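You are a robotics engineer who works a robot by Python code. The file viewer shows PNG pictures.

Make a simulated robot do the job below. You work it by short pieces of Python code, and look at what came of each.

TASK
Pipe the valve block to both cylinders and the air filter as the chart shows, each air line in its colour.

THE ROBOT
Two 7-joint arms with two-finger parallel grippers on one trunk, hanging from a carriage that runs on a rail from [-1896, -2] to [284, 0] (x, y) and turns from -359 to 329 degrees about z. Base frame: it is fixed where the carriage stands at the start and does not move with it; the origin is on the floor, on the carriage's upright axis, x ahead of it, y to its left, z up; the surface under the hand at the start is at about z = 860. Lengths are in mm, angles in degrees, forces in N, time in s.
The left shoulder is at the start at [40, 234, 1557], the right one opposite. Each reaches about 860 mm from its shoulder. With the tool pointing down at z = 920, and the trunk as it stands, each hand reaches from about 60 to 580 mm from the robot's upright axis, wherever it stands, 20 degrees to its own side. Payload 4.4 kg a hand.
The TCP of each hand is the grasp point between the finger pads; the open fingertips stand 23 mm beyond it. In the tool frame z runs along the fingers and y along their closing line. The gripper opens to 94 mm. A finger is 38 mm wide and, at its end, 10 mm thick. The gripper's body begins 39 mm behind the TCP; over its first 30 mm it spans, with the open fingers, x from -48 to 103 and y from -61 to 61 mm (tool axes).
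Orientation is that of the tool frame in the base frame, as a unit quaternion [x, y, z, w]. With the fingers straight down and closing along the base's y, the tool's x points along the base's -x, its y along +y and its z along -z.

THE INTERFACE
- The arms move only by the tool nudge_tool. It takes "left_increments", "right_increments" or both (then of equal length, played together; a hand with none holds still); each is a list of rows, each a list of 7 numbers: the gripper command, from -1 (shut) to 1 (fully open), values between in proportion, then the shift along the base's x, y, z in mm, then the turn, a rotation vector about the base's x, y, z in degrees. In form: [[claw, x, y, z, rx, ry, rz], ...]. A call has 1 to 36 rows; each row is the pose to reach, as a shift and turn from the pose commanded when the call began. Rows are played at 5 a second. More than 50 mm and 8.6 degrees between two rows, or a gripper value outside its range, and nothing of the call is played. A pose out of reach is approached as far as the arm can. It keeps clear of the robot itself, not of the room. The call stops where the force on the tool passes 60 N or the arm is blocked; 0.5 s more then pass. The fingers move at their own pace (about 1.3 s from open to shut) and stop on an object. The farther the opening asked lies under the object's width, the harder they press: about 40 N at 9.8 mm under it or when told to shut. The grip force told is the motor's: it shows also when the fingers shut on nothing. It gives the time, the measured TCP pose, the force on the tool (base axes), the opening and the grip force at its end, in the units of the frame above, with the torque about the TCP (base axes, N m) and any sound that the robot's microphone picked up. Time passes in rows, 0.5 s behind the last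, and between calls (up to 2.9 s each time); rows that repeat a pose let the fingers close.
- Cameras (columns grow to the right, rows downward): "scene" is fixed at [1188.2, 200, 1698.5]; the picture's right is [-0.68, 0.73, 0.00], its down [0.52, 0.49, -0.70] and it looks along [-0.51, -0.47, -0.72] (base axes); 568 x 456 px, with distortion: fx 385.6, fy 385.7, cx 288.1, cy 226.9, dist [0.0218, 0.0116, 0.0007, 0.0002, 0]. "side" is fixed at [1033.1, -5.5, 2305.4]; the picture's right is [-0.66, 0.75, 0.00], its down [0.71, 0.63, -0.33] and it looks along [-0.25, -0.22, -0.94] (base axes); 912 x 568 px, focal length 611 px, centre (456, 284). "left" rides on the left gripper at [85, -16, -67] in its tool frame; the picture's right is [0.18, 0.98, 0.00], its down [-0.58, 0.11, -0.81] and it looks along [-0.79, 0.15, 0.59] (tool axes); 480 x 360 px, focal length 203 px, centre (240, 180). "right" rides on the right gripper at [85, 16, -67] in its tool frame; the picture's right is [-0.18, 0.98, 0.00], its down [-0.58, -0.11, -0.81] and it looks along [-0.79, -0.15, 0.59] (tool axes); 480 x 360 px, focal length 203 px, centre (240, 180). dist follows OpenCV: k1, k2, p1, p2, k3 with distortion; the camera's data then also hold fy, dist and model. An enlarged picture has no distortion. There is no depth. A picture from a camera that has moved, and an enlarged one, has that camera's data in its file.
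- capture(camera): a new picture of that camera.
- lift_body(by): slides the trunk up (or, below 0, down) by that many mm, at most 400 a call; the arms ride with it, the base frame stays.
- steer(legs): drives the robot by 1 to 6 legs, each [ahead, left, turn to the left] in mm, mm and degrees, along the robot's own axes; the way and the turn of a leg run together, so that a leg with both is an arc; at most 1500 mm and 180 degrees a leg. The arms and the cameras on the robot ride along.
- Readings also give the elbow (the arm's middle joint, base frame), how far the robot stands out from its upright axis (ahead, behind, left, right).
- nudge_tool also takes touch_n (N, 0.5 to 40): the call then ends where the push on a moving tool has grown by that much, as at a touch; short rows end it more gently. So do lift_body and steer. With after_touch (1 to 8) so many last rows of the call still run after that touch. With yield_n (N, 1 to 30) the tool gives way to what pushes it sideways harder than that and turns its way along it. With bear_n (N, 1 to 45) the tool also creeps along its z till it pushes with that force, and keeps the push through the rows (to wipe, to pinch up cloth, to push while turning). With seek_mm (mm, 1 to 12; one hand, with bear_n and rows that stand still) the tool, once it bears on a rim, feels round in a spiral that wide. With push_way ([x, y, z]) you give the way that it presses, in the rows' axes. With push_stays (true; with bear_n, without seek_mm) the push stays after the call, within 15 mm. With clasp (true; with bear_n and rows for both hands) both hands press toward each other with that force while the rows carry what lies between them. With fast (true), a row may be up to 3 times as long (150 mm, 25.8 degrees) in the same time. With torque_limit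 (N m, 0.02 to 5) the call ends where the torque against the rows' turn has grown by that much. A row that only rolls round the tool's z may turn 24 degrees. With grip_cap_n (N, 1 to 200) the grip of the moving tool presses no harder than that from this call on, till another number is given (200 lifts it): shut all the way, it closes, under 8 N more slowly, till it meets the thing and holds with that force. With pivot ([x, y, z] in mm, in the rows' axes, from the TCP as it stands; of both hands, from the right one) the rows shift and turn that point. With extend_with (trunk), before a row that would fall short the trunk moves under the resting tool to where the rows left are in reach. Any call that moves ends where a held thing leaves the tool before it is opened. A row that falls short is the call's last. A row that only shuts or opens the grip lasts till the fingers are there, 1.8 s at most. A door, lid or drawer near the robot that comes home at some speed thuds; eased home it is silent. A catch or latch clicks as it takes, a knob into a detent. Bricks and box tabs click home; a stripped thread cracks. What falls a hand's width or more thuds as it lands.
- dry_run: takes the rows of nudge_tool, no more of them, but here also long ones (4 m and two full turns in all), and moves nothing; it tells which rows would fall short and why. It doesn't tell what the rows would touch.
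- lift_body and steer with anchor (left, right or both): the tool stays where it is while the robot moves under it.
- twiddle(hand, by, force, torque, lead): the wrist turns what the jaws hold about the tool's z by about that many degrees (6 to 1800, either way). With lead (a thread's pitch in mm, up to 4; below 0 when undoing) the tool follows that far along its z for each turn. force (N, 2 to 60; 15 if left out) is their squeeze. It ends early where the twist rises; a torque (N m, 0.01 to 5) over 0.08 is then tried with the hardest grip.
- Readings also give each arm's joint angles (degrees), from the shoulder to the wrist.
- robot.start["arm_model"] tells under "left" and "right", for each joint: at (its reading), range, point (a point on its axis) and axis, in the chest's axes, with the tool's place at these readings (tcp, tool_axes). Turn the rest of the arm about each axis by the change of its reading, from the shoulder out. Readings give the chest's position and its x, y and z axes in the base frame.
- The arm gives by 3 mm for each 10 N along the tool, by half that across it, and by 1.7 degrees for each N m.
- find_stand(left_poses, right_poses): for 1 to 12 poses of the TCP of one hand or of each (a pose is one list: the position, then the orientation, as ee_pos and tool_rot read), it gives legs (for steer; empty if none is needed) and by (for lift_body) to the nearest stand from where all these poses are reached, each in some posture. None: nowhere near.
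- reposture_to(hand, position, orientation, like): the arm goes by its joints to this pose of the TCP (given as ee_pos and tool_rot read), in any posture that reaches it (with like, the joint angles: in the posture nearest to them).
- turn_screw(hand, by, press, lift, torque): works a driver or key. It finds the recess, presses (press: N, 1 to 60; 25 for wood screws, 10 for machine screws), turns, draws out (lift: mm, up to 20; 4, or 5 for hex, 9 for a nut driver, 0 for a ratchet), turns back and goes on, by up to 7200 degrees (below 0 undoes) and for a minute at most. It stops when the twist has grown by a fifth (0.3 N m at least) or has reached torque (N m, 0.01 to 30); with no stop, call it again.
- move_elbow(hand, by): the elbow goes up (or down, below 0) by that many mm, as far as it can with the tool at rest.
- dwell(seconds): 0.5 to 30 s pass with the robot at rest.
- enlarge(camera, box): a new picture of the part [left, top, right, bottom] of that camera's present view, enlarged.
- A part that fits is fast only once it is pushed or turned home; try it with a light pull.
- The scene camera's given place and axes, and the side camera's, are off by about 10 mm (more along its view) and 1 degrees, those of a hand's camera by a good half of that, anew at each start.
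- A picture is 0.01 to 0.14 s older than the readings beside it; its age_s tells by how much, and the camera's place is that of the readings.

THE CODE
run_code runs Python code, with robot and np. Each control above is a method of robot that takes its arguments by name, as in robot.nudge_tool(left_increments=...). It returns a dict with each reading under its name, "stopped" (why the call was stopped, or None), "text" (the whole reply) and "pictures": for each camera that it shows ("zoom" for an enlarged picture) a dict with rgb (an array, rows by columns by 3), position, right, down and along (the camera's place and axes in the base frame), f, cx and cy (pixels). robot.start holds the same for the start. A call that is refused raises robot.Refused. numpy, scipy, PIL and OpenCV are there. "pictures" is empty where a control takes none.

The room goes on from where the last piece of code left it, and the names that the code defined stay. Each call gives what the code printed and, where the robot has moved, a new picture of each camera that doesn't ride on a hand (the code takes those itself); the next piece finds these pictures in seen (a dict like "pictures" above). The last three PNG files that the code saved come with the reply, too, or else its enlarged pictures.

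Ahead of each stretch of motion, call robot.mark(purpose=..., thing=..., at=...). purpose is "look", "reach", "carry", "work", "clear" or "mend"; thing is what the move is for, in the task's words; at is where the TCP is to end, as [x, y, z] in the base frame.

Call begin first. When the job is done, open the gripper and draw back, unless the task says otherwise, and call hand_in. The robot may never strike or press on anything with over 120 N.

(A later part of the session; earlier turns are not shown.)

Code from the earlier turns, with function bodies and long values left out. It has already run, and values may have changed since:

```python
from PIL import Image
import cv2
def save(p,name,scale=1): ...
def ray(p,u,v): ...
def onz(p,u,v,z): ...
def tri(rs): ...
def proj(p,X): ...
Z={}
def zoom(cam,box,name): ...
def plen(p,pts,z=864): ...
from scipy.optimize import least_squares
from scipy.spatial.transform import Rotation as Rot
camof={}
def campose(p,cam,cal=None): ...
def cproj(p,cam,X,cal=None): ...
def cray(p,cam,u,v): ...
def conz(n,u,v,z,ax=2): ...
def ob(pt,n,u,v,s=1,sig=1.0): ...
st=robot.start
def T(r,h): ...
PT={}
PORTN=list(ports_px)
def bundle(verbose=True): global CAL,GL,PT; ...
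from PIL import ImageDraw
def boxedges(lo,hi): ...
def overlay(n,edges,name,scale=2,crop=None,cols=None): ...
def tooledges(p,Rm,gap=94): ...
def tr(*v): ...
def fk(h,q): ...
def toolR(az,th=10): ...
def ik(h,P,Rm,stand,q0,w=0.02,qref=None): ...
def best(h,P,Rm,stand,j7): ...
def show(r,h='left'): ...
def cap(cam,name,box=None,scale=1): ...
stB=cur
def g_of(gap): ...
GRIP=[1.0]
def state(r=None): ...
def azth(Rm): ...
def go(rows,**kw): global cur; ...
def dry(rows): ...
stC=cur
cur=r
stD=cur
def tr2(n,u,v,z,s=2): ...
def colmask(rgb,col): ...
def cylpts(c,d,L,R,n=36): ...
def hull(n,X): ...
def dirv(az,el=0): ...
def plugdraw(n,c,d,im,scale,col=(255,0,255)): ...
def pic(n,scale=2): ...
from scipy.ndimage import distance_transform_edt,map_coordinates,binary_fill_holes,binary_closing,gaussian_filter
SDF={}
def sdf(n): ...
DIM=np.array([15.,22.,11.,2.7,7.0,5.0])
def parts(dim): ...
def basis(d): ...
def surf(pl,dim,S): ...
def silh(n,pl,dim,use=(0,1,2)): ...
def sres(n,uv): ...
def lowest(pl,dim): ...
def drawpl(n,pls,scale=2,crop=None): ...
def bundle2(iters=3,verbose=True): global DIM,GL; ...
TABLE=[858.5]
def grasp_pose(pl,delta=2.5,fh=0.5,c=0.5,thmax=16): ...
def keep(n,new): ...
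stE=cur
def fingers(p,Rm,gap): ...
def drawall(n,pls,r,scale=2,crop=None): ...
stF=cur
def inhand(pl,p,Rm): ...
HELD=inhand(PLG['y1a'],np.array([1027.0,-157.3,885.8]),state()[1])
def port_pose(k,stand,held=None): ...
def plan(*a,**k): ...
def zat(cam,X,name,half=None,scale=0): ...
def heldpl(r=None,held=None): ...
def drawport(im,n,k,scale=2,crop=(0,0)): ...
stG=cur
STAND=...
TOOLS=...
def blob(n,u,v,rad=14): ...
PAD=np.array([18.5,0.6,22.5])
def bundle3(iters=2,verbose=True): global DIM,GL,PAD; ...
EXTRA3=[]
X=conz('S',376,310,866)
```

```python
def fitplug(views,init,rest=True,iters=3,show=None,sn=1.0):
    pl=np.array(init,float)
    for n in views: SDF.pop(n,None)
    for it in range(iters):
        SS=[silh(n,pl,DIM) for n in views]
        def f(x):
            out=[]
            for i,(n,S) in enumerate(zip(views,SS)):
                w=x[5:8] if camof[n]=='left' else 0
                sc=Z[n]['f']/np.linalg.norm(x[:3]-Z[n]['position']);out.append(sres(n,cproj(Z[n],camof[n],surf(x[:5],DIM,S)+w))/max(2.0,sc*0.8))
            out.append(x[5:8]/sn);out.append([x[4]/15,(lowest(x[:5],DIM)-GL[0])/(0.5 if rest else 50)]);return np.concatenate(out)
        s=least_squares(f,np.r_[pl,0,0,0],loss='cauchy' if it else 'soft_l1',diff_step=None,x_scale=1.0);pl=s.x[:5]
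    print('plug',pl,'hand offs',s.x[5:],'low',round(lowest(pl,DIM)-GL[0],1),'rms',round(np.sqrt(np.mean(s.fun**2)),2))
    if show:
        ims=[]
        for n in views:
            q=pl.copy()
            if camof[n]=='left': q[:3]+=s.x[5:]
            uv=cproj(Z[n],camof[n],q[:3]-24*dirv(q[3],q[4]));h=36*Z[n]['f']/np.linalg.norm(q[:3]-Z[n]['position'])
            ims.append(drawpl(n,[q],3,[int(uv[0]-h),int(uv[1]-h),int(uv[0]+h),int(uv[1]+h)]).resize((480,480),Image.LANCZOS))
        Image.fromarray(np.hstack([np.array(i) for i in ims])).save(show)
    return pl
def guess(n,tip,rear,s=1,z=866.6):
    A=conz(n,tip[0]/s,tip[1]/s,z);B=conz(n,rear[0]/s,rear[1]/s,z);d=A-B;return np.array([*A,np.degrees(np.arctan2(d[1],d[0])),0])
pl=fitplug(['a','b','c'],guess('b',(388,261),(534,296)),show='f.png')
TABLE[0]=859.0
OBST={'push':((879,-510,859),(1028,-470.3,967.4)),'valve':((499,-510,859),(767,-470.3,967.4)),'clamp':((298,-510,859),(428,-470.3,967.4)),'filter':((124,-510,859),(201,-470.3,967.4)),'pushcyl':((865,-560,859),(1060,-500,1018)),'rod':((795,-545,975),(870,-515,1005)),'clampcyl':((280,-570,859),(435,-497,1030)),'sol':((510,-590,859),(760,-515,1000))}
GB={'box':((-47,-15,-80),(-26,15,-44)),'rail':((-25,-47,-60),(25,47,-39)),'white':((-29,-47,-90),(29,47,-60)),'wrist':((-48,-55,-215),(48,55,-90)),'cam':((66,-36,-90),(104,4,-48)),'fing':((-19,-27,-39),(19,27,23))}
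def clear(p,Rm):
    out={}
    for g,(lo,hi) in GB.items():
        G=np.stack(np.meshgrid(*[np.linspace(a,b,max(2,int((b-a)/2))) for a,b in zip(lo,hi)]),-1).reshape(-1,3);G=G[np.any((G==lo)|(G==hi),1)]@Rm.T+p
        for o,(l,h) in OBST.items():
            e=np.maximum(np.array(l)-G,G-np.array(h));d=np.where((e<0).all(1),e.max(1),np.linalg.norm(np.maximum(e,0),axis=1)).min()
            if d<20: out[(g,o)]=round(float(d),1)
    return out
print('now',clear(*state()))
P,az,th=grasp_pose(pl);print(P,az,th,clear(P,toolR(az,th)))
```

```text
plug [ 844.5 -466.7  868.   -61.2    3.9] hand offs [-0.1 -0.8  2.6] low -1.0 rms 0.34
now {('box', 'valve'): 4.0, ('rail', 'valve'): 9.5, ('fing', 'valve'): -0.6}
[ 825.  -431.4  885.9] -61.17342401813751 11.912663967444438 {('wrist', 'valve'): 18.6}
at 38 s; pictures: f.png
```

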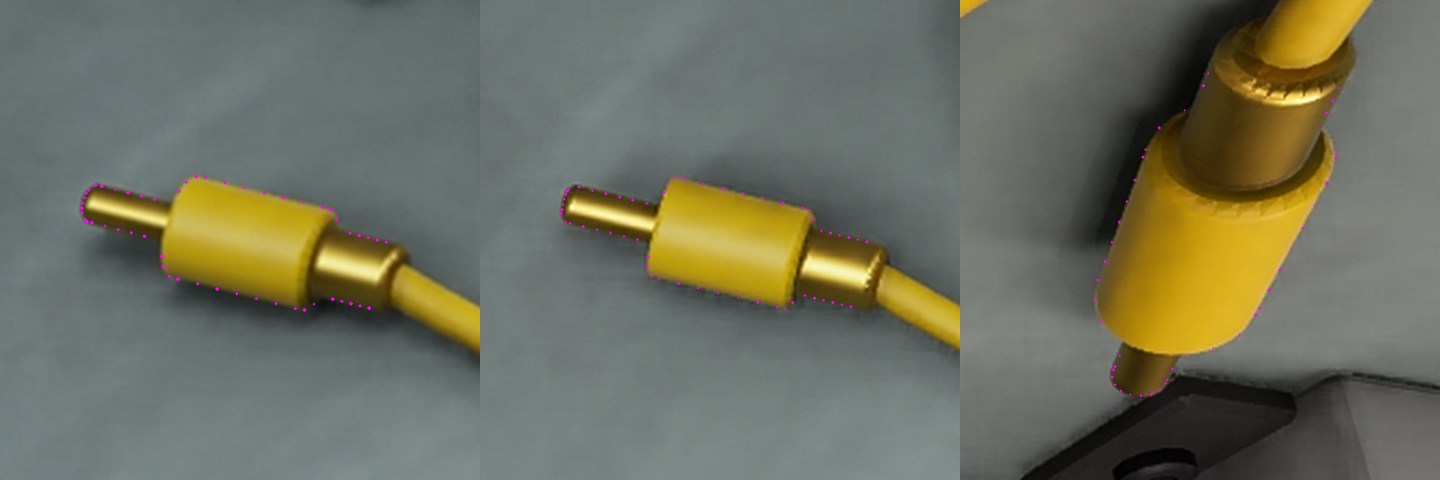

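```python
def findports(tag,verbose=True,lines=True):
    base=cap('left',tag+'_f',None,0);obs=[]
    for k in PORTN:
        o,Rc=campose(base,'left');q=(PT[k]-o)@Rc
        if q[2]<30: continue
        uv=cproj(base,'left',PT[k])
        if not(8<uv[0]<472 and 8<uv[1]<215): continue
        n=tag+'_'+k;zat('left',PT[k],n,40);uv=cproj(Z[n],'left',PT[k]);g=Z[n]['rgb'].astype(float);gm=gaussian_filter(g.mean(2),1)
        t=np.linspace(0,2*np.pi,24,endpoint=False);E=cproj(Z[n],'left',PT[k]+3.7*np.stack([np.cos(t),0*t,np.sin(t)],1));area=cv2.contourArea(E.astype(np.float32));rad=np.sqrt(area/np.pi)
        bestc=None
        for thr in (55,70,42,85):
            nl,lb,stt,cen=cv2.connectedComponentsWithStats((gm<thr).astype(np.uint8))
            for i in range(1,nl):
                x,y,w,h,a=stt[i]
                if 0.6<a/area<1.45 and np.linalg.norm(cen[i]-uv)<2.2*rad and x>0 and y>0 and x+w<480 and y+h<360:
                    c=cv2.findContours((lb==i).astype(np.uint8),cv2.RETR_EXTERNAL,cv2.CHAIN_APPROX_NONE)[0][0];el=cv2.fitEllipse(c)
                    if abs(np.pi*el[1][0]*el[1][1]/4/cv2.contourArea(c)-1)<0.025: bestc=cen[i]+0.5;ar=a/area
            if bestc is not None: break
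        if bestc is not None: obs.append((k,n,bestc,ar))
    if verbose: print([(k,np.round(c-cproj(Z[n],'left',PT[k]),1).tolist(),round(ar,2)) for k,n,c,ar in obs])
    return obs
def handoff(obs,sig=2.0):
    def f(w):
        p=state()[0];Rw=Rot.from_rotvec(np.radians(w[3:])).as_matrix()
        return np.concatenate([(cproj(Z[n],'left',p+Rw.T@(PT[k]-w[:3]-p))-c)/(Z[n]['f']/np.linalg.norm(PT[k]-Z[n]['position']))/0.15 for k,n,c,_ in obs]+[w[:3]/sig,w[3:]/0.12])
    s=least_squares(f,np.zeros(6));print('hand true - reading',np.round(s.x,2).tolist(),'res',np.round(s.fun[:-6]*0.15,2).tolist());return s.x[:3]
obsA=findports('sA');w=handoff(obsA);print('tip',heldpl()[:3]+w,'port',PT['A']);stH=cur
cap('left','sA_h',[200,100,290,175],2)
```

```text
[('PI', [0.3, 20.5], np.float64(0.88)), ('B', [-0.7, 26.4], np.float64(0.9)), ('P', [-0.9, 28.2], np.float64(0.9))]
hand true - reading [-0.22, 0.88, -2.48, 0.0, 0.01, -0.0] res [-0.0, -0.0, 0.0, -0.0, -0.0, -0.0]
tip [ 739.4 -487.5  899. ] port [ 737.6 -470.3  900.1]
at 38 s; pictures: sA_h.png
```

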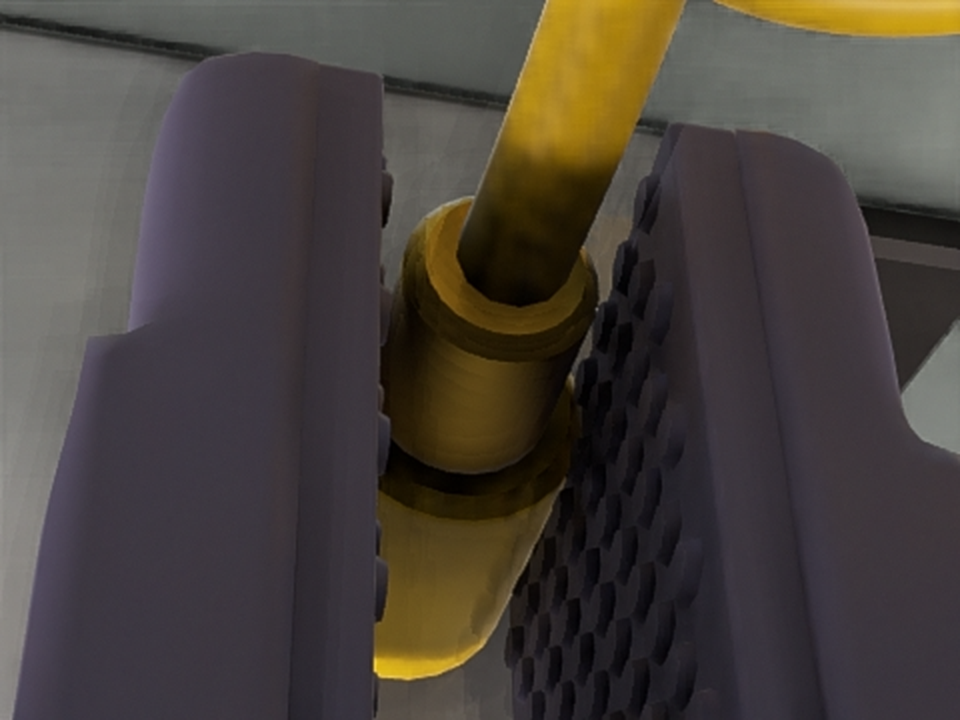

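```python
OFF_CAM=np.array([1.3,-2.7,-1.0]);OFF_READ=np.array([1.7,-3.6,1.3])
def rest(pl): q=pl.copy();q[2]-=lowest(q,DIM)-GL[0];return q
pl=rest(pl);P,az,th=grasp_pose(pl,delta=3,fh=0.6,c=0.2);print(pl,P,az,th)
robot.mark(purpose='clear',thing='short yellow air line, plug in valve port A',at=list(state()[0]+[0,15,28]))
G26=g_of(26)
go([[-1,0.5,-2.5,-1,0,0,0],[G26,1,-4,-1.5,0,0,0],[G26,1,-4,-1.5,0,0,0]])
robot.mark(purpose='reach',thing='short yellow air line, second plug',at=list(P))
p0=state()[0]
rows=plan([(p0+[0,12,28],-90,15),((p0+P)/2+[0,18,42],-75,15),(P+[-3,5,36],az,th),(P+[0,0,8],az,th)],vmax=28,smooth=0.05)
go(rows)
zat('left',pl[:3]-20*dirv(pl[3]),'c',70);zat('scene',PT['A']+[0,20,0],'a',30);zat('side',PT['A']+[0,20,0],'b',50)
seat=np.array([*(PT['A']+[0,-14.5,0]),-90,0])
drawall('c',[pl],cur).save('c.png');drawpl('a',[seat]).save('a.png');drawpl('b',[seat],1).save('b.png')
```

```text
[ 844.5 -466.7  869.   -61.2    3.9] [ 824.4 -430.4  886.1] -61.17342401813751 14.020921441533556
t 39.4 stopped None pos [740.0, -446.2, 918.9] F [0.6, -0.2, 0.1] Tq [-0.01, 0.01, 0.02] gap 26.4 gf 0.1 q [-3.2, 60.1, -26.1, 90.5, 49.1, -51.1, 26.0] el [822.2, -128.7, 1229.3]
   az,th [-89.67, 15.03] roll 0.04 rows 3 chest z 1430.6
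    ["left joints allow a turn about the tool's z of: [220.0, -290.0]"]
t 41.5 stopped None pos [822.4, -431.0, 894.4] F [-0.2, -0.6, 0.6] Tq [-0.02, -0.02, -0.01] gap 26.4 gf 0.0 q [-6.2, 58.2, -19.9, 79.1, 48.8, -50.6, 43.4] el [814.4, -118.1, 1221.7]
   az,th [-61.29, 13.85] roll 0.06 rows 8 chest z 1430.6
    ["left joints allow a turn about the tool's z of: [230.0, -260.0]"]
at 41 s; pictures: scene, side, c.png, a.png, b.png
```

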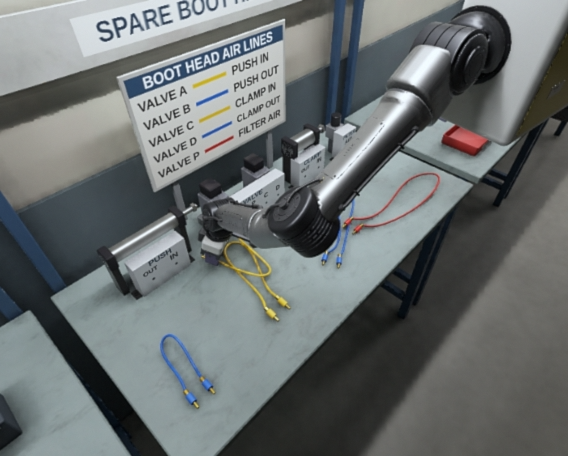

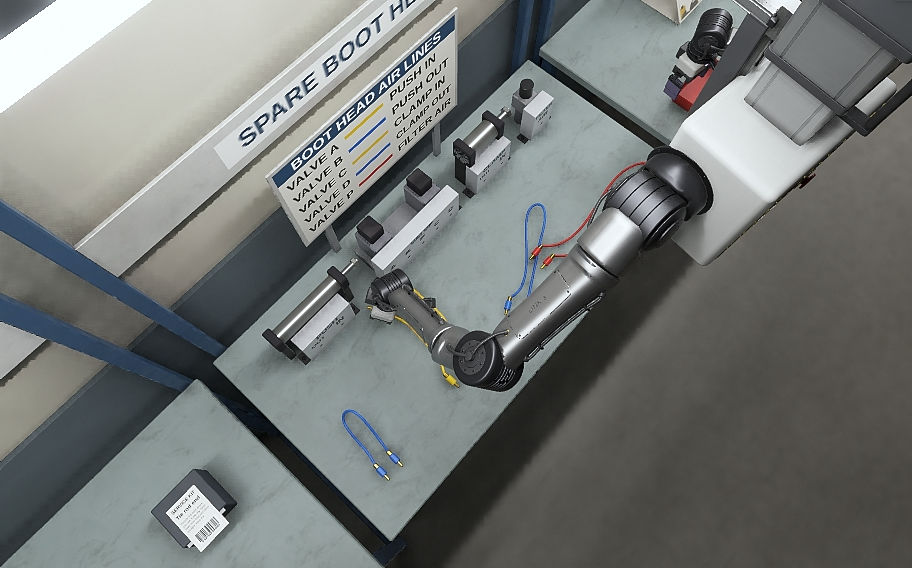

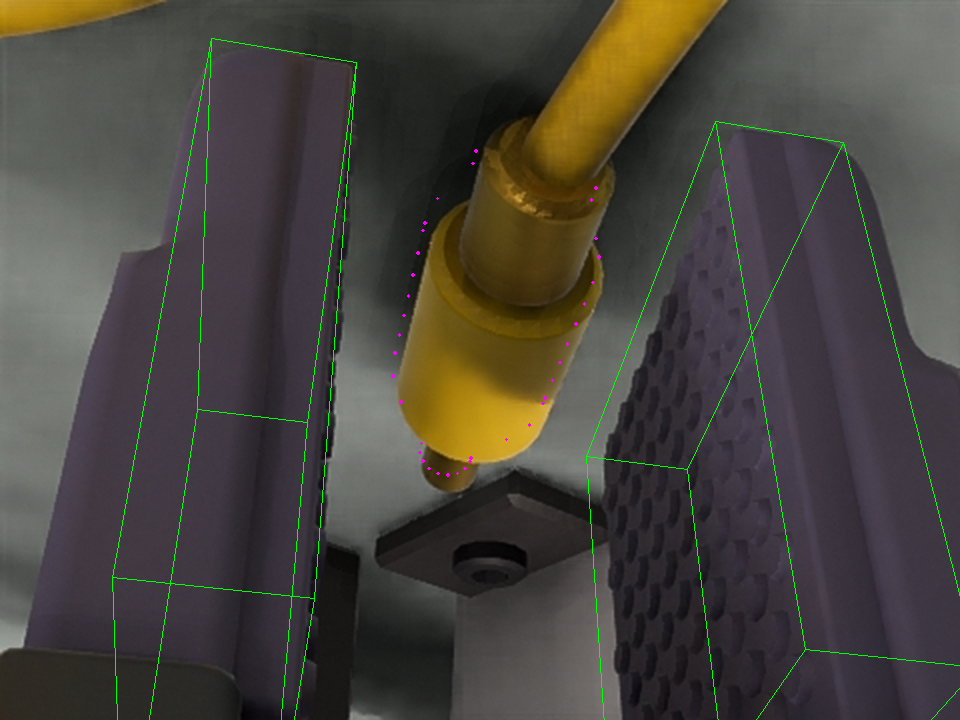

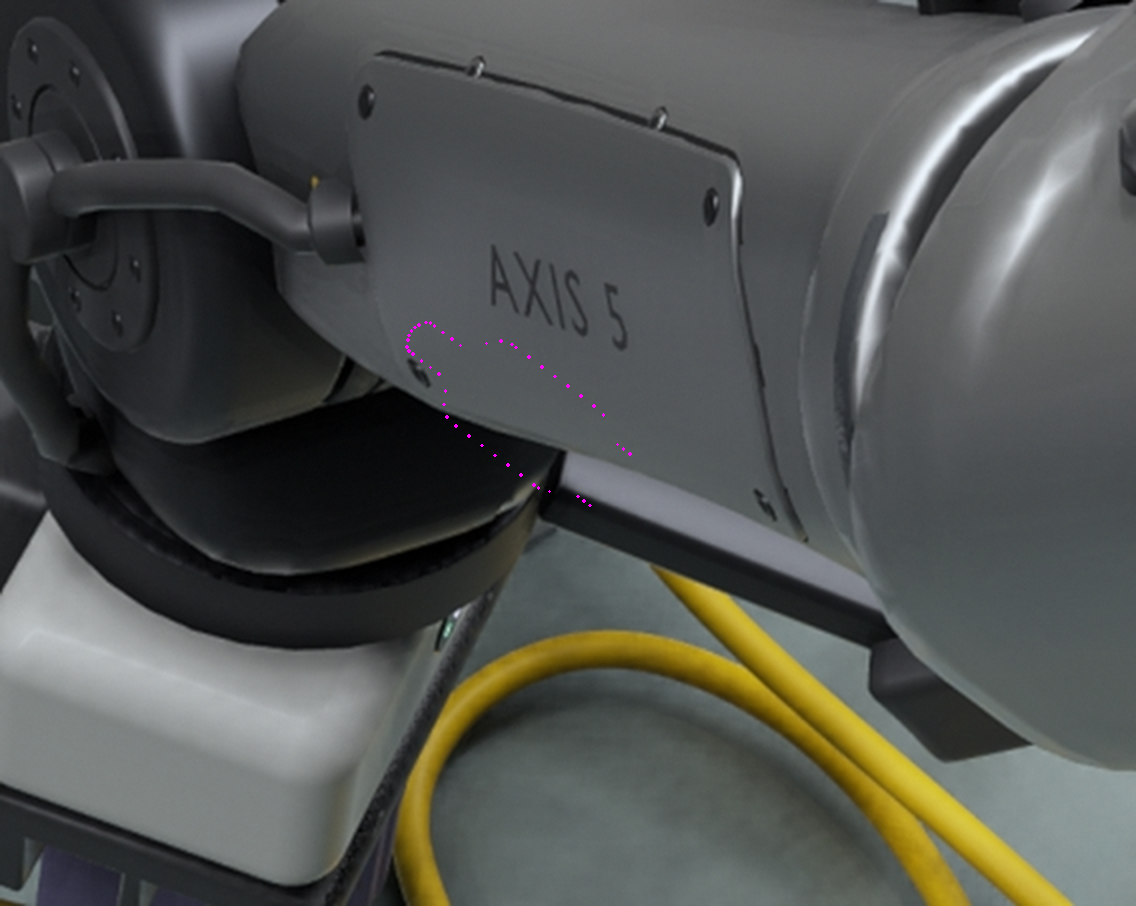

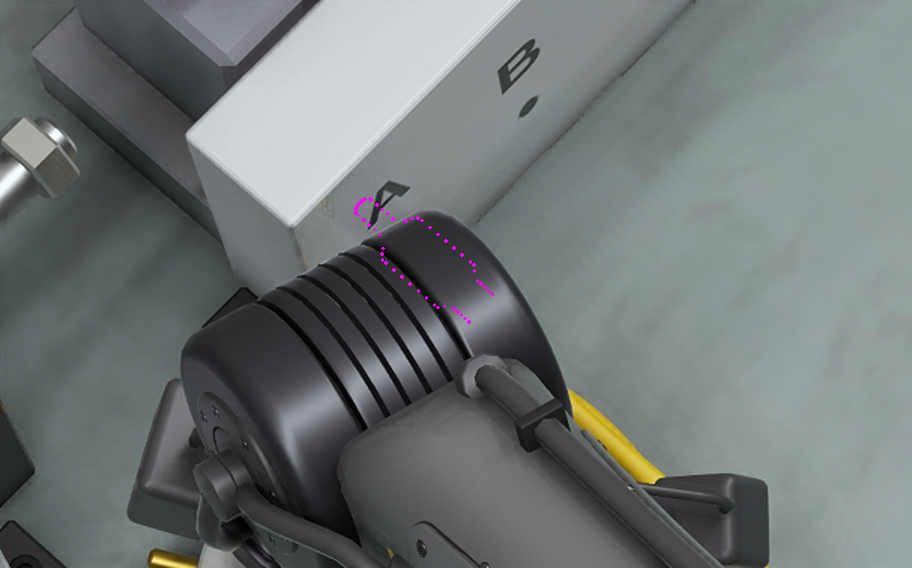

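```python
def touchdown(P,dxy=(0,0),over=4.5):
    dz=P[2]-state()[0][2];zs=[dz+4,dz+1.5]+list(dz-np.arange(0,over,1.0));zs=[z for z in zs if z<-0.5]
    r=go([[GRIP[0],dxy[0],dxy[1],float(z),0,0,0] for z in zs],touch_n=2.5)
    p,Rm=state();print('low corner z',round((p+Rm@[18.7,0,22.6])[2],1));return r
def relplug(pl,name='c',z_touch=True):
    # plug as the hand camera sees it, in the readings' frame, with the bench taken at the fingers' low corner
    p,Rm=state();zat('left',pl[:3]-22*dirv(pl[3]),name,62);dz=(p+Rm@[18.7,0,22.6])[2]-0.15-GL[0] if z_touch else 0
    q=pl.copy();q[2]+=dz
    for it in range(3):
        S=silh(name,q,DIM);sc=Z[name]['f']/np.linalg.norm(q[:3]-Z[name]['position'])
        def f(x): return np.r_[sres(name,cproj(Z[name],'left',surf(x,DIM,S)))/(sc*0.5),(lowest(x,DIM)-GL[0]-dz)/0.2,(x[4]-pl[4])/1.5,(x[3]-pl[3])/3]
        q=least_squares(f,q,loss='cauchy' if it else 'soft_l1').x
    d=dirv(q[3],q[4]);a,b=basis(d);F=p+Rm@[-18.7,0,22.6]
    print('plug',q,'delta',round((q[:3]-F)@d-DIM[0],1),'lateral',round((q[:3]-25*d-p)@a,1),'F above axis',round((F-q[:3])@b,1),'TH',round(azth(Rm)[1]-q[4],1))
    drawall(name,[q],cur).save(name+'.png');return q
touchdown(P,(1.0,0.5))
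q=relplug(pl)
zat('side',state()[0],'b',45);drawall('b',[pl],cur,1).save('b.png');zat('scene',state()[0],'a',35);drawall('a',[pl],cur,2).save('a.png')
```

```text
t 43.0 stopped stopped in row 5 (left hand): the force on the tool changed by as much as was asked; the commanded pose now lies on the row's line, as far along as the tool got pos [823.6, -431.3, 886.7] F [-0.4, -0.2, -0.3] Tq [-0.02, 0.02, -0.01] gap 26.4 gf 0.1 q [-5.6, 57.3, -20.3, 77.6, 48.7, -50.0, 42.5] el [814.1, -119.2, 1218.9]
   az,th [-61.29, 13.85] roll 0.06 rows 7 chest z 1430.6
    ["left joints allow a turn about the tool's z of: [230.0, -260.0]", "stopped in row 5 (left hand): the force on the tool changed by as much as was asked; the commanded pose now lies on the row's line, as far along as the tool got"]
low corner z 860.3
plug [ 845.8 -468.3  870.   -60.9    3.8] delta 5.1 lateral 1.3 F above axis 0.5 TH 10.0
at 43 s; pictures: scene, side, c.png, b.png, a.png
```

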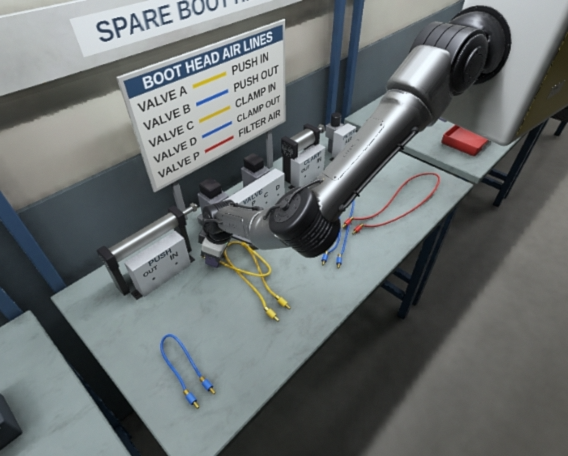

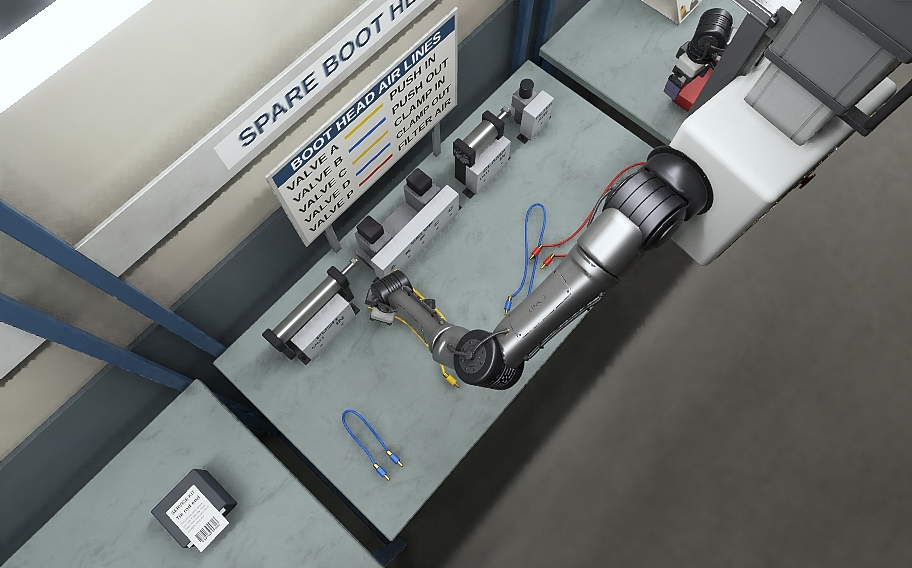

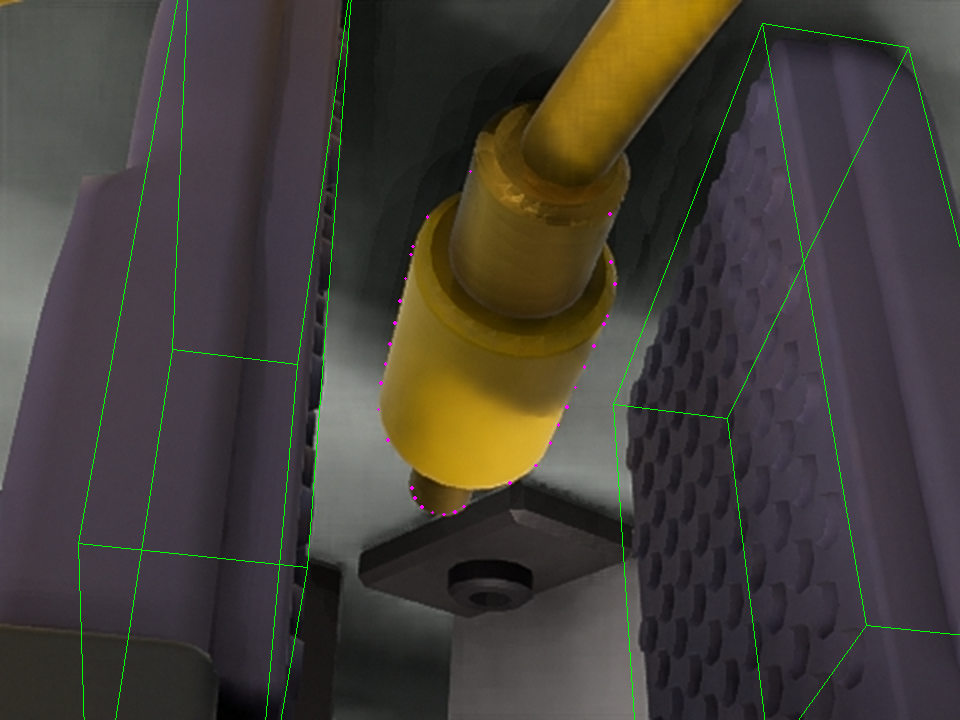

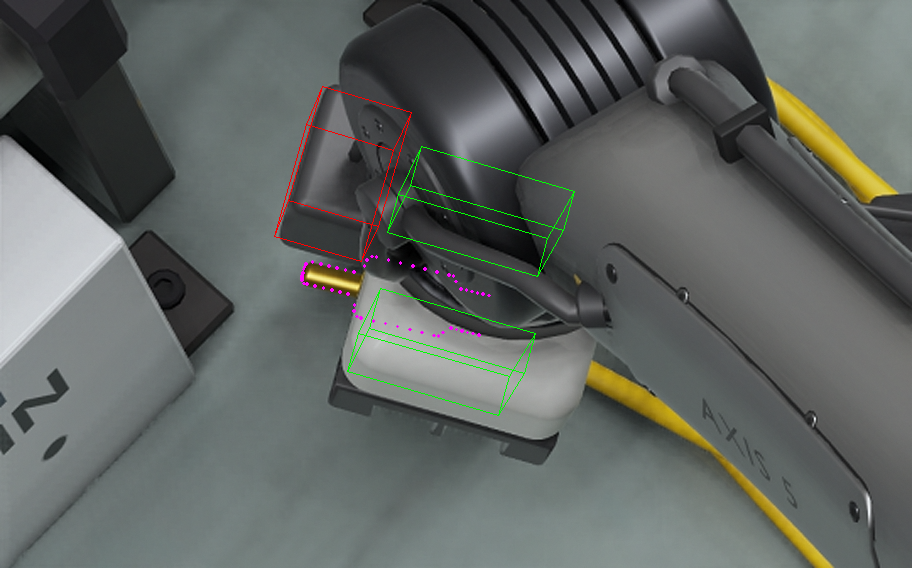

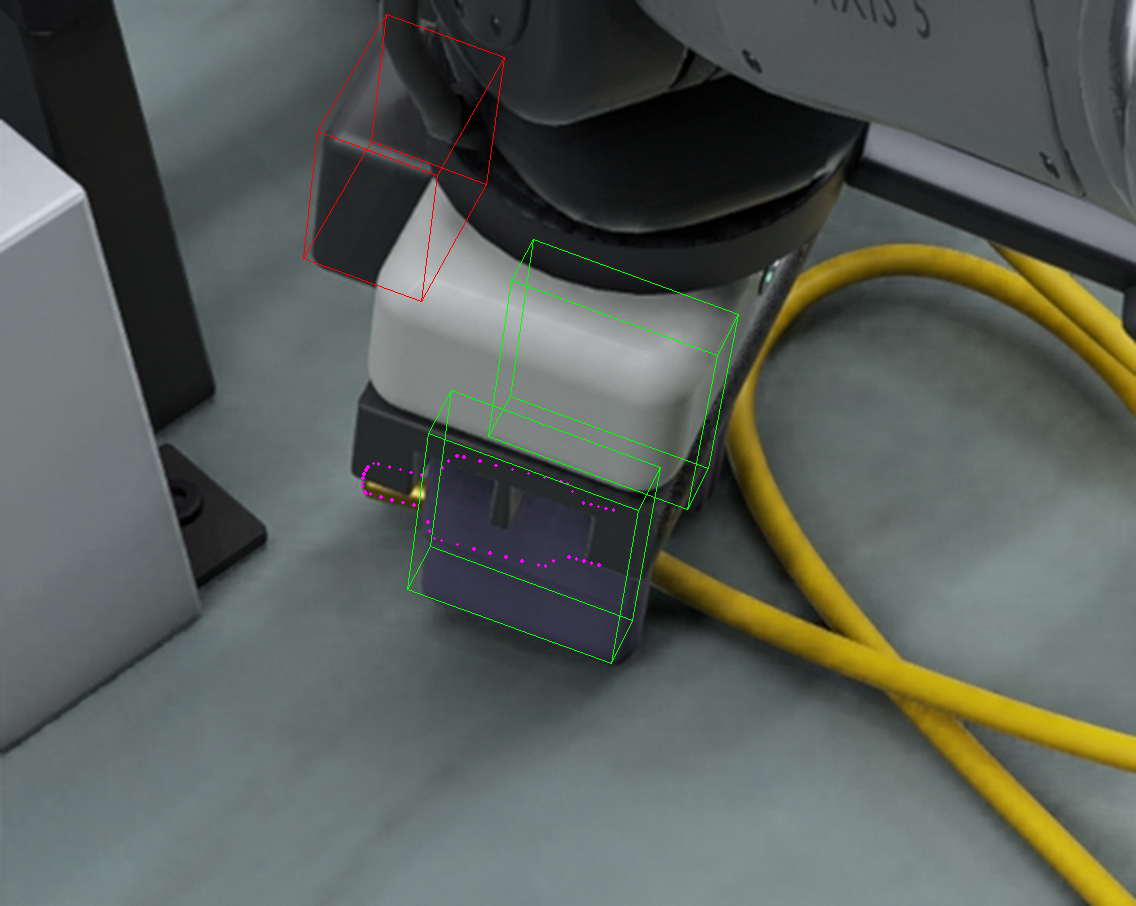

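```python
def shut(q,delta=3.3):
    p,Rm=state();d=dirv(q[3]);a,b=basis(d);F=p+Rm@[-18.7,0,22.6]
    s=d*np.clip((q[:3]-F)@dirv(q[3],q[4])-DIM[0]-delta,-3,3)+a*np.clip((q[:3]-25*d-p)@a-0.5,-2.5,2.5)
    go([[-1,s[0],s[1],0,0,0,0]]*3)
    Rm=toolR(azth(Rm)[0],azth(Rm)[1]);tip=Rm.T@(q[:3]-p-s);tip[1]=0;H=(tip,azth(Rm)[1]-q[4]);print('held',H);return H
def showheld(name='c'):
    cap('left',name,[200,100,290,175],0);SDF.pop(name,None);im=pic(name);dr=ImageDraw.Draw(im);pl_=heldpl()
    for i0 in (3,5,6,8,9):
        S=np.array([(i0,0,t) for t in np.linspace(0,np.pi,25)])
        for x,y in cproj(Z[name],'left',surf(pl_,DIM,S))*2: dr.ellipse([x-1.2,y-1.2,x+1.2,y+1.2],fill=(255,0,255))
    im.save(name+'.png');return im
HELD_A=HELD
HELD=shut(q);im=showheld()
# the same overlay for the plug that went into A
n='sA_h';im2=pic(n);dr=ImageDraw.Draw(im2);pl_=heldpl(stH,HELD_A)
for i0 in (3,5,6,8,9):
    S=np.array([(i0,0,t) for t in np.linspace(0,np.pi,25)])
    for x,y in cproj(Z[n],'left',surf(pl_,DIM,S))*2: dr.ellipse([x-1.2,y-1.2,x+1.2,y+1.2],fill=(255,0,255))
Image.fromarray(np.hstack([np.array(im)[:,200:760],np.array(im2)[:,200:760]])).save('c.png')
```

```text
t 43.6 stopped None pos [823.9, -432.0, 887.1] F [0.2, -0.3, 0.3] Tq [-0.03, 0.04, 0.01] gap 13.0 gf 40.4 q [-5.3, 57.2, -20.3, 77.2, 48.9, -49.9, 42.2] el [815.8, -116.5, 1215.7]
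   az,th [-61.29, 13.85] roll 0.06 rows 3 chest z 1430.6
    ["left joints allow a turn about the tool's z of: [230.0, -260.0]"]
held (array([-36.2,   0. ,  26.1]), np.float64(10.013826048294026))
at 44 s; pictures: scene, side, c.png
```

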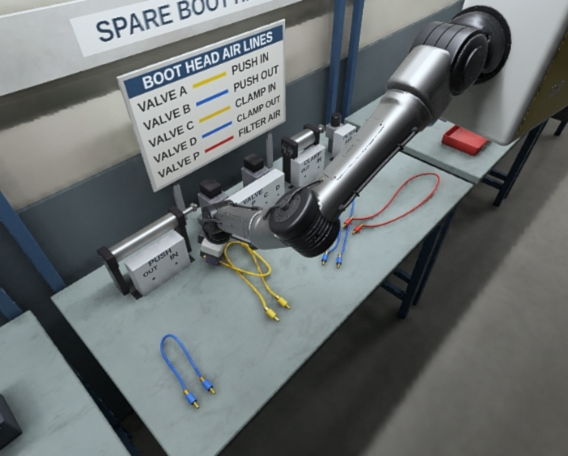

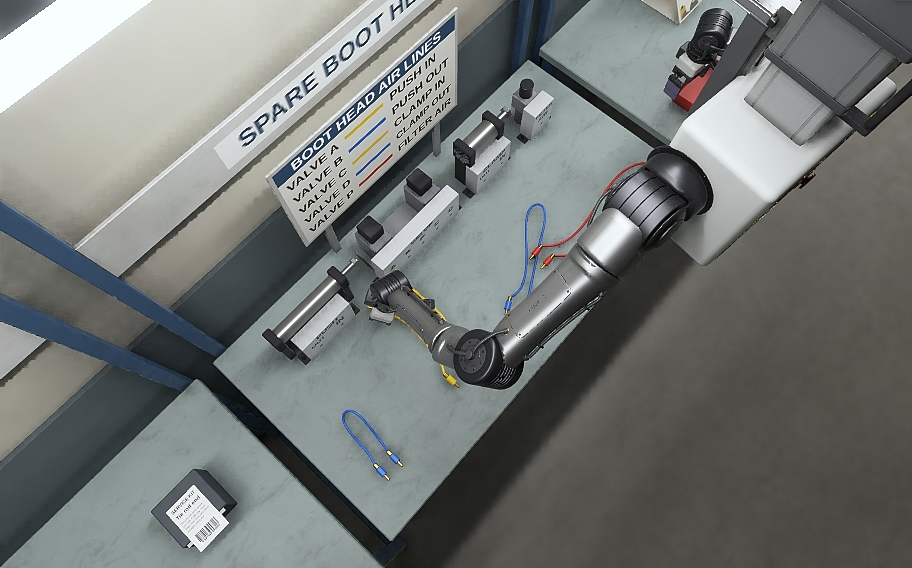

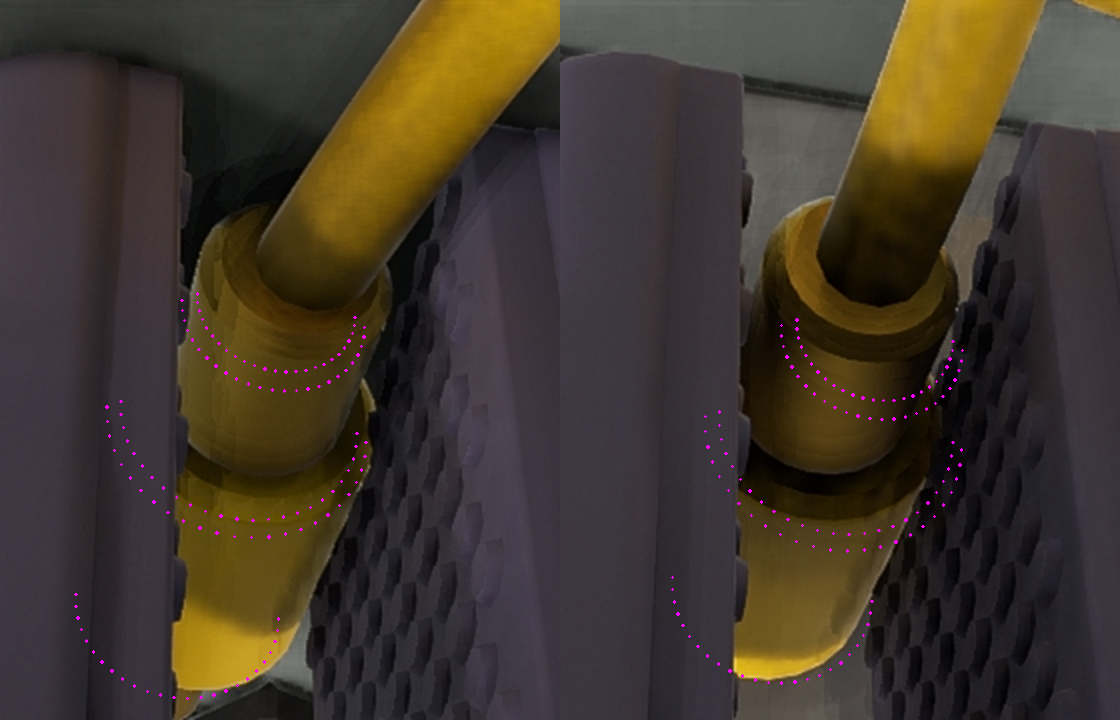

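```python
pl0=S['left'];p_,R_=T(st,'left');Rc0=np.array([pl0['right'],pl0['down'],pl0['along']]).T
CT_R=Rot.from_matrix(R_.T@Rc0).as_matrix();CT_p=R_.T@(pl0['position']-p_);print(CT_p,np.round(CT_R.T,3).tolist())
acc=[]
for n,r_ in [('m3',stB),('n3',stD),('q1',stG),('sA_h',stH),('o1',stE),('o3',stF),('c',cur)]:
    p_,R_=T(r_,'left');Rc=np.array([Z[n]['right'],Z[n]['down'],Z[n]['along']]).T
    print(n,R_.T@(Z[n]['position']-p_),np.degrees(Rot.from_matrix(CT_R.T@R_.T@Rc).as_rotvec()).round(2).tolist())
print(robot.capture(camera='left').keys())
```

```text
Traceback (most recent call last):
  File "code42", line 2, in <module>
    pl0=S['left'];p_,R_=T(st,'left');Rc0=np.array([pl0['right'],pl0['down'],pl0['along']]).T
        ~^^^^^^^^
IndexError: only integers, slices (`:`), ellipsis (`...`), numpy.newaxis (`None`) and integer or boolean arrays are valid indices
at 44 s; pictures: none, as the robot has not moved
```

```python
pl0=robot.start['pictures']['left'];p_,R_=T(st,'left');Rc0=np.array([pl0['right'],pl0['down'],pl0['along']]).T
CT_R=Rot.from_matrix(R_.T@Rc0).as_matrix();CT_p=R_.T@(pl0['position']-p_);print(CT_p,np.round(CT_R.T,3).tolist())
for n,r_ in [('m3',stB),('n3',stD),('q1',stG),('sA_h',stH),('o1',stE),('o3',stF),('c',cur)]:
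    p_,R_=T(r_,'left');Rc=np.array([Z[n]['right'],Z[n]['down'],Z[n]['along']]).T
    print(n,R_.T@(Z[n]['position']-p_),np.degrees(Rot.from_matrix(CT_R.T@R_.T@Rc).as_rotvec()).round(2).tolist())
rr=robot.capture(camera='left');print(rr.keys(),rr['text'])
```

```text
[ 84.7 -14.9 -66.8] [[0.182, 0.983, 0.001], [-0.583, 0.108, -0.805], [-0.792, 0.146, 0.593]]
m3 [ 84.2 -15.4 -66. ] [-0.01, 0.07, 0.03]
n3 [ 86.7 -16.4 -65.8] [-0.09, 0.21, 0.19]
q1 [ 83.9 -16.7 -67.5] [0.02, 0.04, -0.2]
sA_h [ 85.6 -17.3 -67.2] [-0.08, 0.06, -0.02]
o1 [ 85.8 -16.6 -65.3] [-0.01, 0.04, -0.09]
o3 [ 85.  -15.1 -66.3] [-0.04, 0.06, -0.08]
c [ 85.3 -15.4 -65.9] [-0.19, 0.26, -0.25]
dict_keys(['stopped', 'text', 'taken', 'pictures']) taken
at 44 s; pictures: none, as the robot has not moved
```

```python
for n in ['pA_l','q1','q2','sA_h','sA_B','l1','l2']: print(n,Z[n]['position'],np.round(Z[n]['along'],4).tolist())
Rs=[]
for n,r_ in [('l1',st),('m3',stB),('n3',stD),('q1',stG),('sA_h',stH),('o1',stE),('o3',stF),('c',cur),('n1',stC)]:
    p_,R_=T(r_,'left');Rs.append(R_.T@np.array([Z[n]['right'],Z[n]['down'],Z[n]['along']]).T)
CT_R=Rot.from_matrix(np.array(Rs)).mean().as_matrix();CT_p=np.array([85.1,-16,-66.7])
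M=np.diag([1,-1,1.]);CT={'left':(CT_p,CT_R),'right':(M@CT_p,M@CT_R@np.diag([-1,1,1.]))}
def toolpic(n):
    c,Rm=CT[camof[n]];Rc=Rot.from_matrix(np.array([Z[n]['right'],Z[n]['down'],Z[n]['along']]).T).as_matrix();R_=Rc@Rm.T;return Z[n]['position']-R_@c,R_
print(toolpic('r1'),T(st,'right'))
TOOLS.update({'left':('L0',*toolpic('l1'),93.9),'right':('R0',*toolpic('r1'),93.9),'leftB':('LB',*toolpic('m3'),93.9),'leftD':('LD',*toolpic('n3'),26.3),'leftE':('LE',*toolpic('o1'),26.3),'leftG':('LG',*toolpic('q1'),15.0)})
for k,n,c,_ in obsA: STAND[n]='LH';ob(k,n,c[0]-.25,c[1]-.25,1,1.0)
ob(('leftE',1,-1),'o1',229,234,2,3);ob(('leftE',1,1),'o1',521,284,2,3)
for s_,n,r_,h in [('L0','l1',st,'left'),('R0','r1',st,'right'),('LB','m3',stB,'left'),('RB','m4',stB,'right'),('LC','n1',stC,'left'),('LD','n3',stD,'left'),('LE','o1',stE,'left'),('LG','q1',stG,'left'),('LH','sA_h',stH,'left')]:
    e=T(r_,h)[0]-toolpic(n)[0];EXTRA3.append(('read '+s_,[('nui',s_)],lambda v,s_=s_,e=e:(v[('nui',s_)][:3]-e)/1.2))
bundle3()
def rings(n,held,gap=15,crop=None,scale=2):
    p,Rm=toolpic(n);tip,th=held;im=pic(n,scale);dr=ImageDraw.Draw(im);d=Rm@np.array([-np.cos(np.radians(th)),0,np.sin(np.radians(th))]);a=Rm[:,1];b=np.cross(d,a);b*=np.sign(b[2])
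    for s_,r_ in [(-1,2.75),(-15.5,7.55),(-35.2,7.55),(-36.2,6.55),(-45.3,4.95),(-46.3,3.95)]:
        t=np.linspace(0,np.pi,21);X=p+Rm@tip+d*s_+r_*(np.outer(np.cos(t),a)+np.outer(np.sin(t),b))
        for x,y in cproj(Z[n],'left',X)*scale: dr.ellipse([x-1.2,y-1.2,x+1.2,y+1.2],fill=(255,0,255))
    for sy in (1,-1):
        X=p+np.array([[PAD[0],sy*(gap/2+PAD[1]),-20],[PAD[0],sy*(gap/2+PAD[1]),PAD[2]],[-PAD[0],sy*(gap/2+PAD[1]),PAD[2]],[-PAD[0],sy*(gap/2+PAD[1]),-20]])@Rm.T;dr.line([tuple(x) for x in cproj(Z[n],'left',X)*scale],fill=(0,255,0))
    c=cproj(Z[n],'left',p+Rm@np.array([-8,0,20.]))*scale;h=Z[n]['f']*scale*0.22
    return np.array(im.crop([int(c[0]-h*0.7),int(c[1]-h),int(c[0]+h*0.7),int(c[1]+h)]).resize((490,700),Image.LANCZOS))
Image.fromarray(np.hstack([rings('o3',HELD_A),rings('pA_l',HELD_A),rings('sA_h',HELD_A),rings('c',HELD)])).save('f.png')
```

```text
pA_l [ 720.9 -317.4  959.9] [0.1478, -0.9176, -0.369]
q1 [ 720.9 -317.4  959.9] [0.1478, -0.9176, -0.369]
q2 [ 720.9 -317.4  959.9] [0.1478, -0.9176, -0.369]
sA_h [ 721.3 -346.5  962.5] [0.1537, -0.9176, -0.3668]
sA_B [ 721.3 -346.5  962.5] [0.1537, -0.9176, -0.3668]
l1 [ 439.   -70.4 1250.7] [0.7918, 0.1478, -0.5927]
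l2 [ 439.   -70.4 1250.7] [0.7918, 0.1478, -0.5927]
(array([ 285.3, -346.9, 1168.8]), array([[-1.,  0.,  0.],
       [ 0.,  1., -0.],
       [-0., -0., -1.]])) (array([ 285.4, -346. , 1167.4]), array([[-1.,  0.,  0.],
       [ 0.,  1.,  0.],
       [ 0.,  0., -1.]]))
  res valve bl s2 [-1.8  0.6]
cost 86.2 table,portz,facey,top [ 859.4  900.6 -470.6  967.9] dim [14.51, 21.69, 10.1, 2.76, 7.6, 4.95] pad [18.7  0.9 22.6]
scene [-8.72, 0.59, -7.39, 0.67, -0.03, -0.39]
side [-8.36, -3.24, -10.26, -0.05, 0.31, -0.24]
left [-1.96, 1.38, 9.31, -0.34, 0.27, 0.18]
right [-0.6, 4.86, 7.15, 0.12, 0.52, -0.32]
{'L0': [-0.2, -0.1, 0.6], 'LB': [-0.3, -0.4, 0.3], 'LC': [1.1, -0.5, 0.2], 'LD': [0.4, -0.1, 0.1], 'LE': [-0.8, -0.3, 1.5], 'LF': [-0.0, 0.0, 0.0], 'LG': [0.4, 0.6, -0.8], 'LH': [0.0, 0.6, -1.6], 'R0': [-0.3, 0.8, -0.3], 'RB': [-0.3, 0.3, -0.0]}
{'PO': 989.2, 'PI': 919.0, 'A': 737.7, 'B': 685.8, 'P': 633.8, 'C': 581.6, 'D': 529.5, 'CO': 398.0, 'CI': 327.7, 'F': 162.0}
b1a [1102.8 -143.8  866.7   87.5   -1. ]
b1b [1061.3 -141.3  867.8   88.6    1.4]
b2a [ 631.  -198.2  866.7   26.6   -1.1]
b2b [ 609.4 -159.4  867.    34.8    0.1]
ra [ 477.7 -246.1  872.     3.4    0.2]
rb [ 476.  -210.1  865.1   -1.1   -7.1]
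y1a [1026.7 -117.2  866.1   91.3   -2.8]
y1b [ 984.2 -116.4  870.5   95.4    5.7]
y2a [ 840.7 -165.5  862.9   91.4  -14.5]
y2b [ 795.9 -169.6  862.2   95.   -17. ]
at 44 s; pictures: f.png
```

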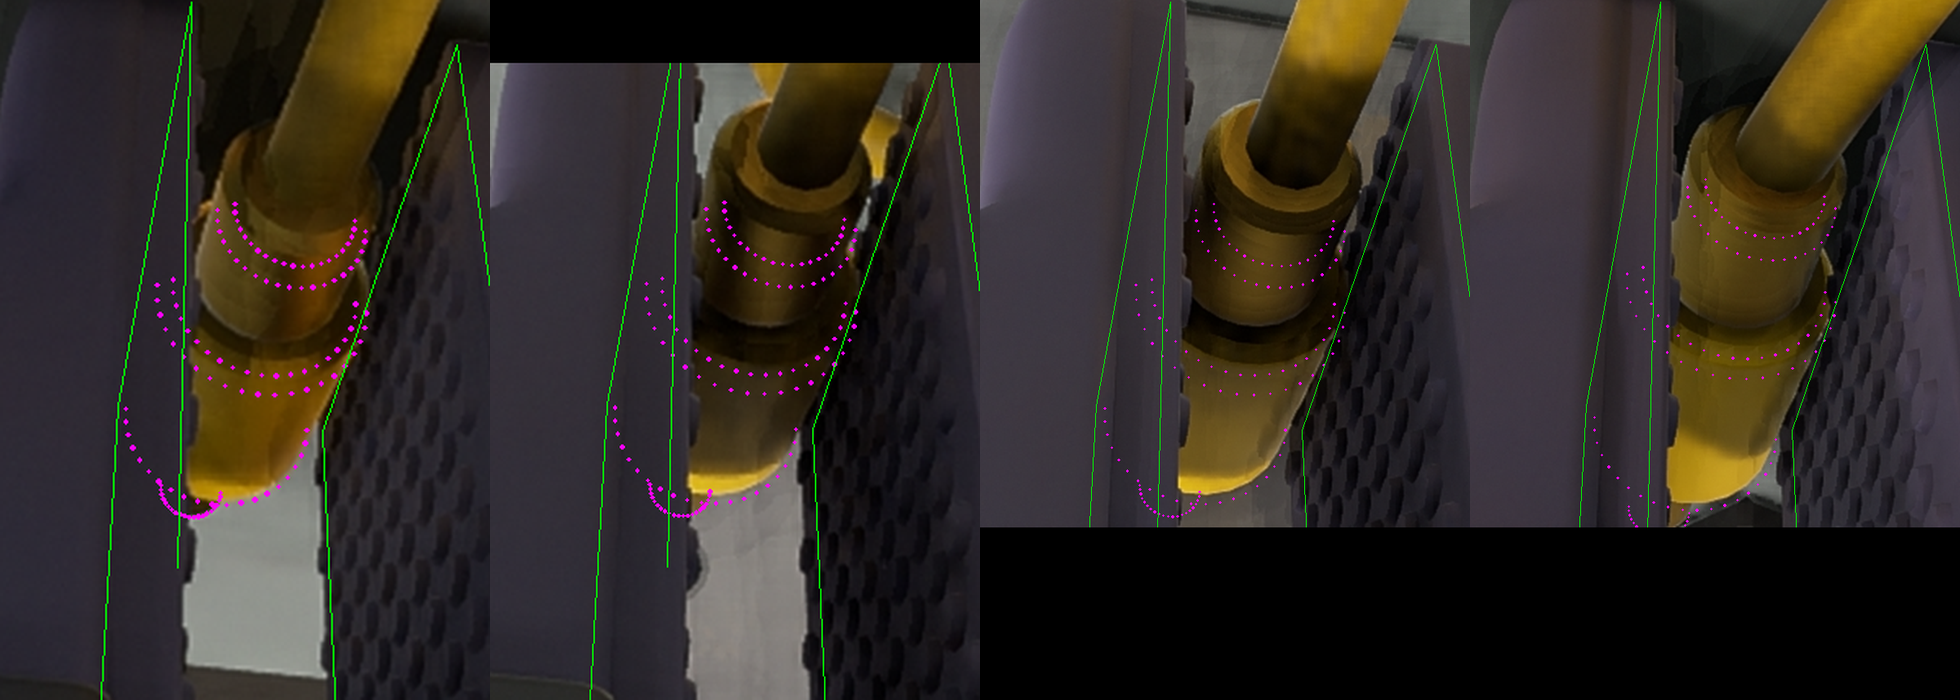

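```python
def handoff(obs,verbose=True):
    n0=obs[0][1];p,Rm=toolpic(n0)
    def f(w):
        Rw=Rot.from_rotvec(np.radians(w[3:])).as_matrix()
        return np.concatenate([(cproj(Z[n],'left',p+Rw.T@(PT[k]-w[:3]-p))-c)/(Z[n]['f']/np.linalg.norm(PT[k]-Z[n]['position']))/0.15 for k,n,c,_ in obs]+[(w[:3]-[0,0.5,-1])/[1.5,1.2,1.5],w[3:]/0.12])
    s=least_squares(f,np.zeros(6))
    if verbose: print('hand true - picture pose',np.round(s.x,2).tolist(),'res',np.round(s.fun[:-6]*0.15,2).tolist())
    return p+s.x[:3],Rot.from_rotvec(np.radians(s.x[3:])).as_matrix()@Rm
p,Rm=handoff(obsA);print('A seated: model tip - port',p+Rm@HELD_A[0]-PT['A'])
TABLE[0]=GL[0]
def pathclear(rows):
    p0,R0=state();out={}
    for r_ in rows:
        for k,v in clear(p0+r_[1:4],Rot.from_rotvec(np.radians(r_[4:])).as_matrix()@R0).items(): out[k]=min(v,out.get(k,99))
    return out
p0=state()[0];Pp=port_pose('PI',10)+[1.5,0,0.8]
rows=plan([(p0+[2,16,20],-64,13),(Pp+[-22,16,2],-86,HELD[1]),(Pp,-90,HELD[1])],vmax=25,wmax=6,smooth=0.08);print(pathclear(rows),len(rows))
robot.mark(purpose='carry',thing='short yellow air line to push cylinder IN',at=list(port_pose('PI',-14.5)))
go(rows)
def aim(k):
    obs=findports('s'+k);cap('left','c',[200,100,290,185],0);im=rings('c',HELD,13)
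    Image.fromarray(np.hstack([im,rings('sA_h',HELD_A,13)])).save('c.png')
    print('reading: tip - port',heldpl()[:3]-PT[k],' picture pose:',toolpic('c')[0]+toolpic('c')[1]@HELD[0]-PT[k])
    if obs:
        p,Rm=handoff(obs);e=p+Rm@HELD[0]-PT[k];print('camera: tip - port',e);return e
e=aim('PI');save(Z['sPI_f'],'a.png',2)
```

```text
hand true - picture pose [-0.0, 0.59, -1.66, 0.0, 0.0, -0.01] res [-0.0, -0.0, 0.01, -0.0, -0.0, -0.0]
A seated: model tip - port [  0.5 -16.7  -0.2]
{('box', 'push'): 12.3} 8
t 45.8 stopped None pos [921.8, -419.1, 920.4] F [-0.9, -0.6, -0.4] Tq [-0.06, -0.02, 0.03] gap 13.0 gf 40.2 q [-3.9, 64.5, -20.0, 62.7, 78.9, -48.2, -14.0] el [836.0, -131.0, 1257.8]
   az,th [-90.12, 10.14] roll -0.4 rows 8 chest z 1430.6
    ["left joints allow a turn about the tool's z of: [160.0, -190.0]"]
[('PO', [2.1, 1.4], np.float64(0.89))]
reading: tip - port [ 2.6 11.2  0.6]  picture pose: [ 3.2 11.5 -1.1]
hand true - picture pose [-0.34, 0.11, -0.14, -0.01, -0.01, -0.01] res [-0.0, 0.01]
camera: tip - port [ 2.9 11.6 -1.3]
at 47 s; pictures: scene, side, c.png, a.png
```

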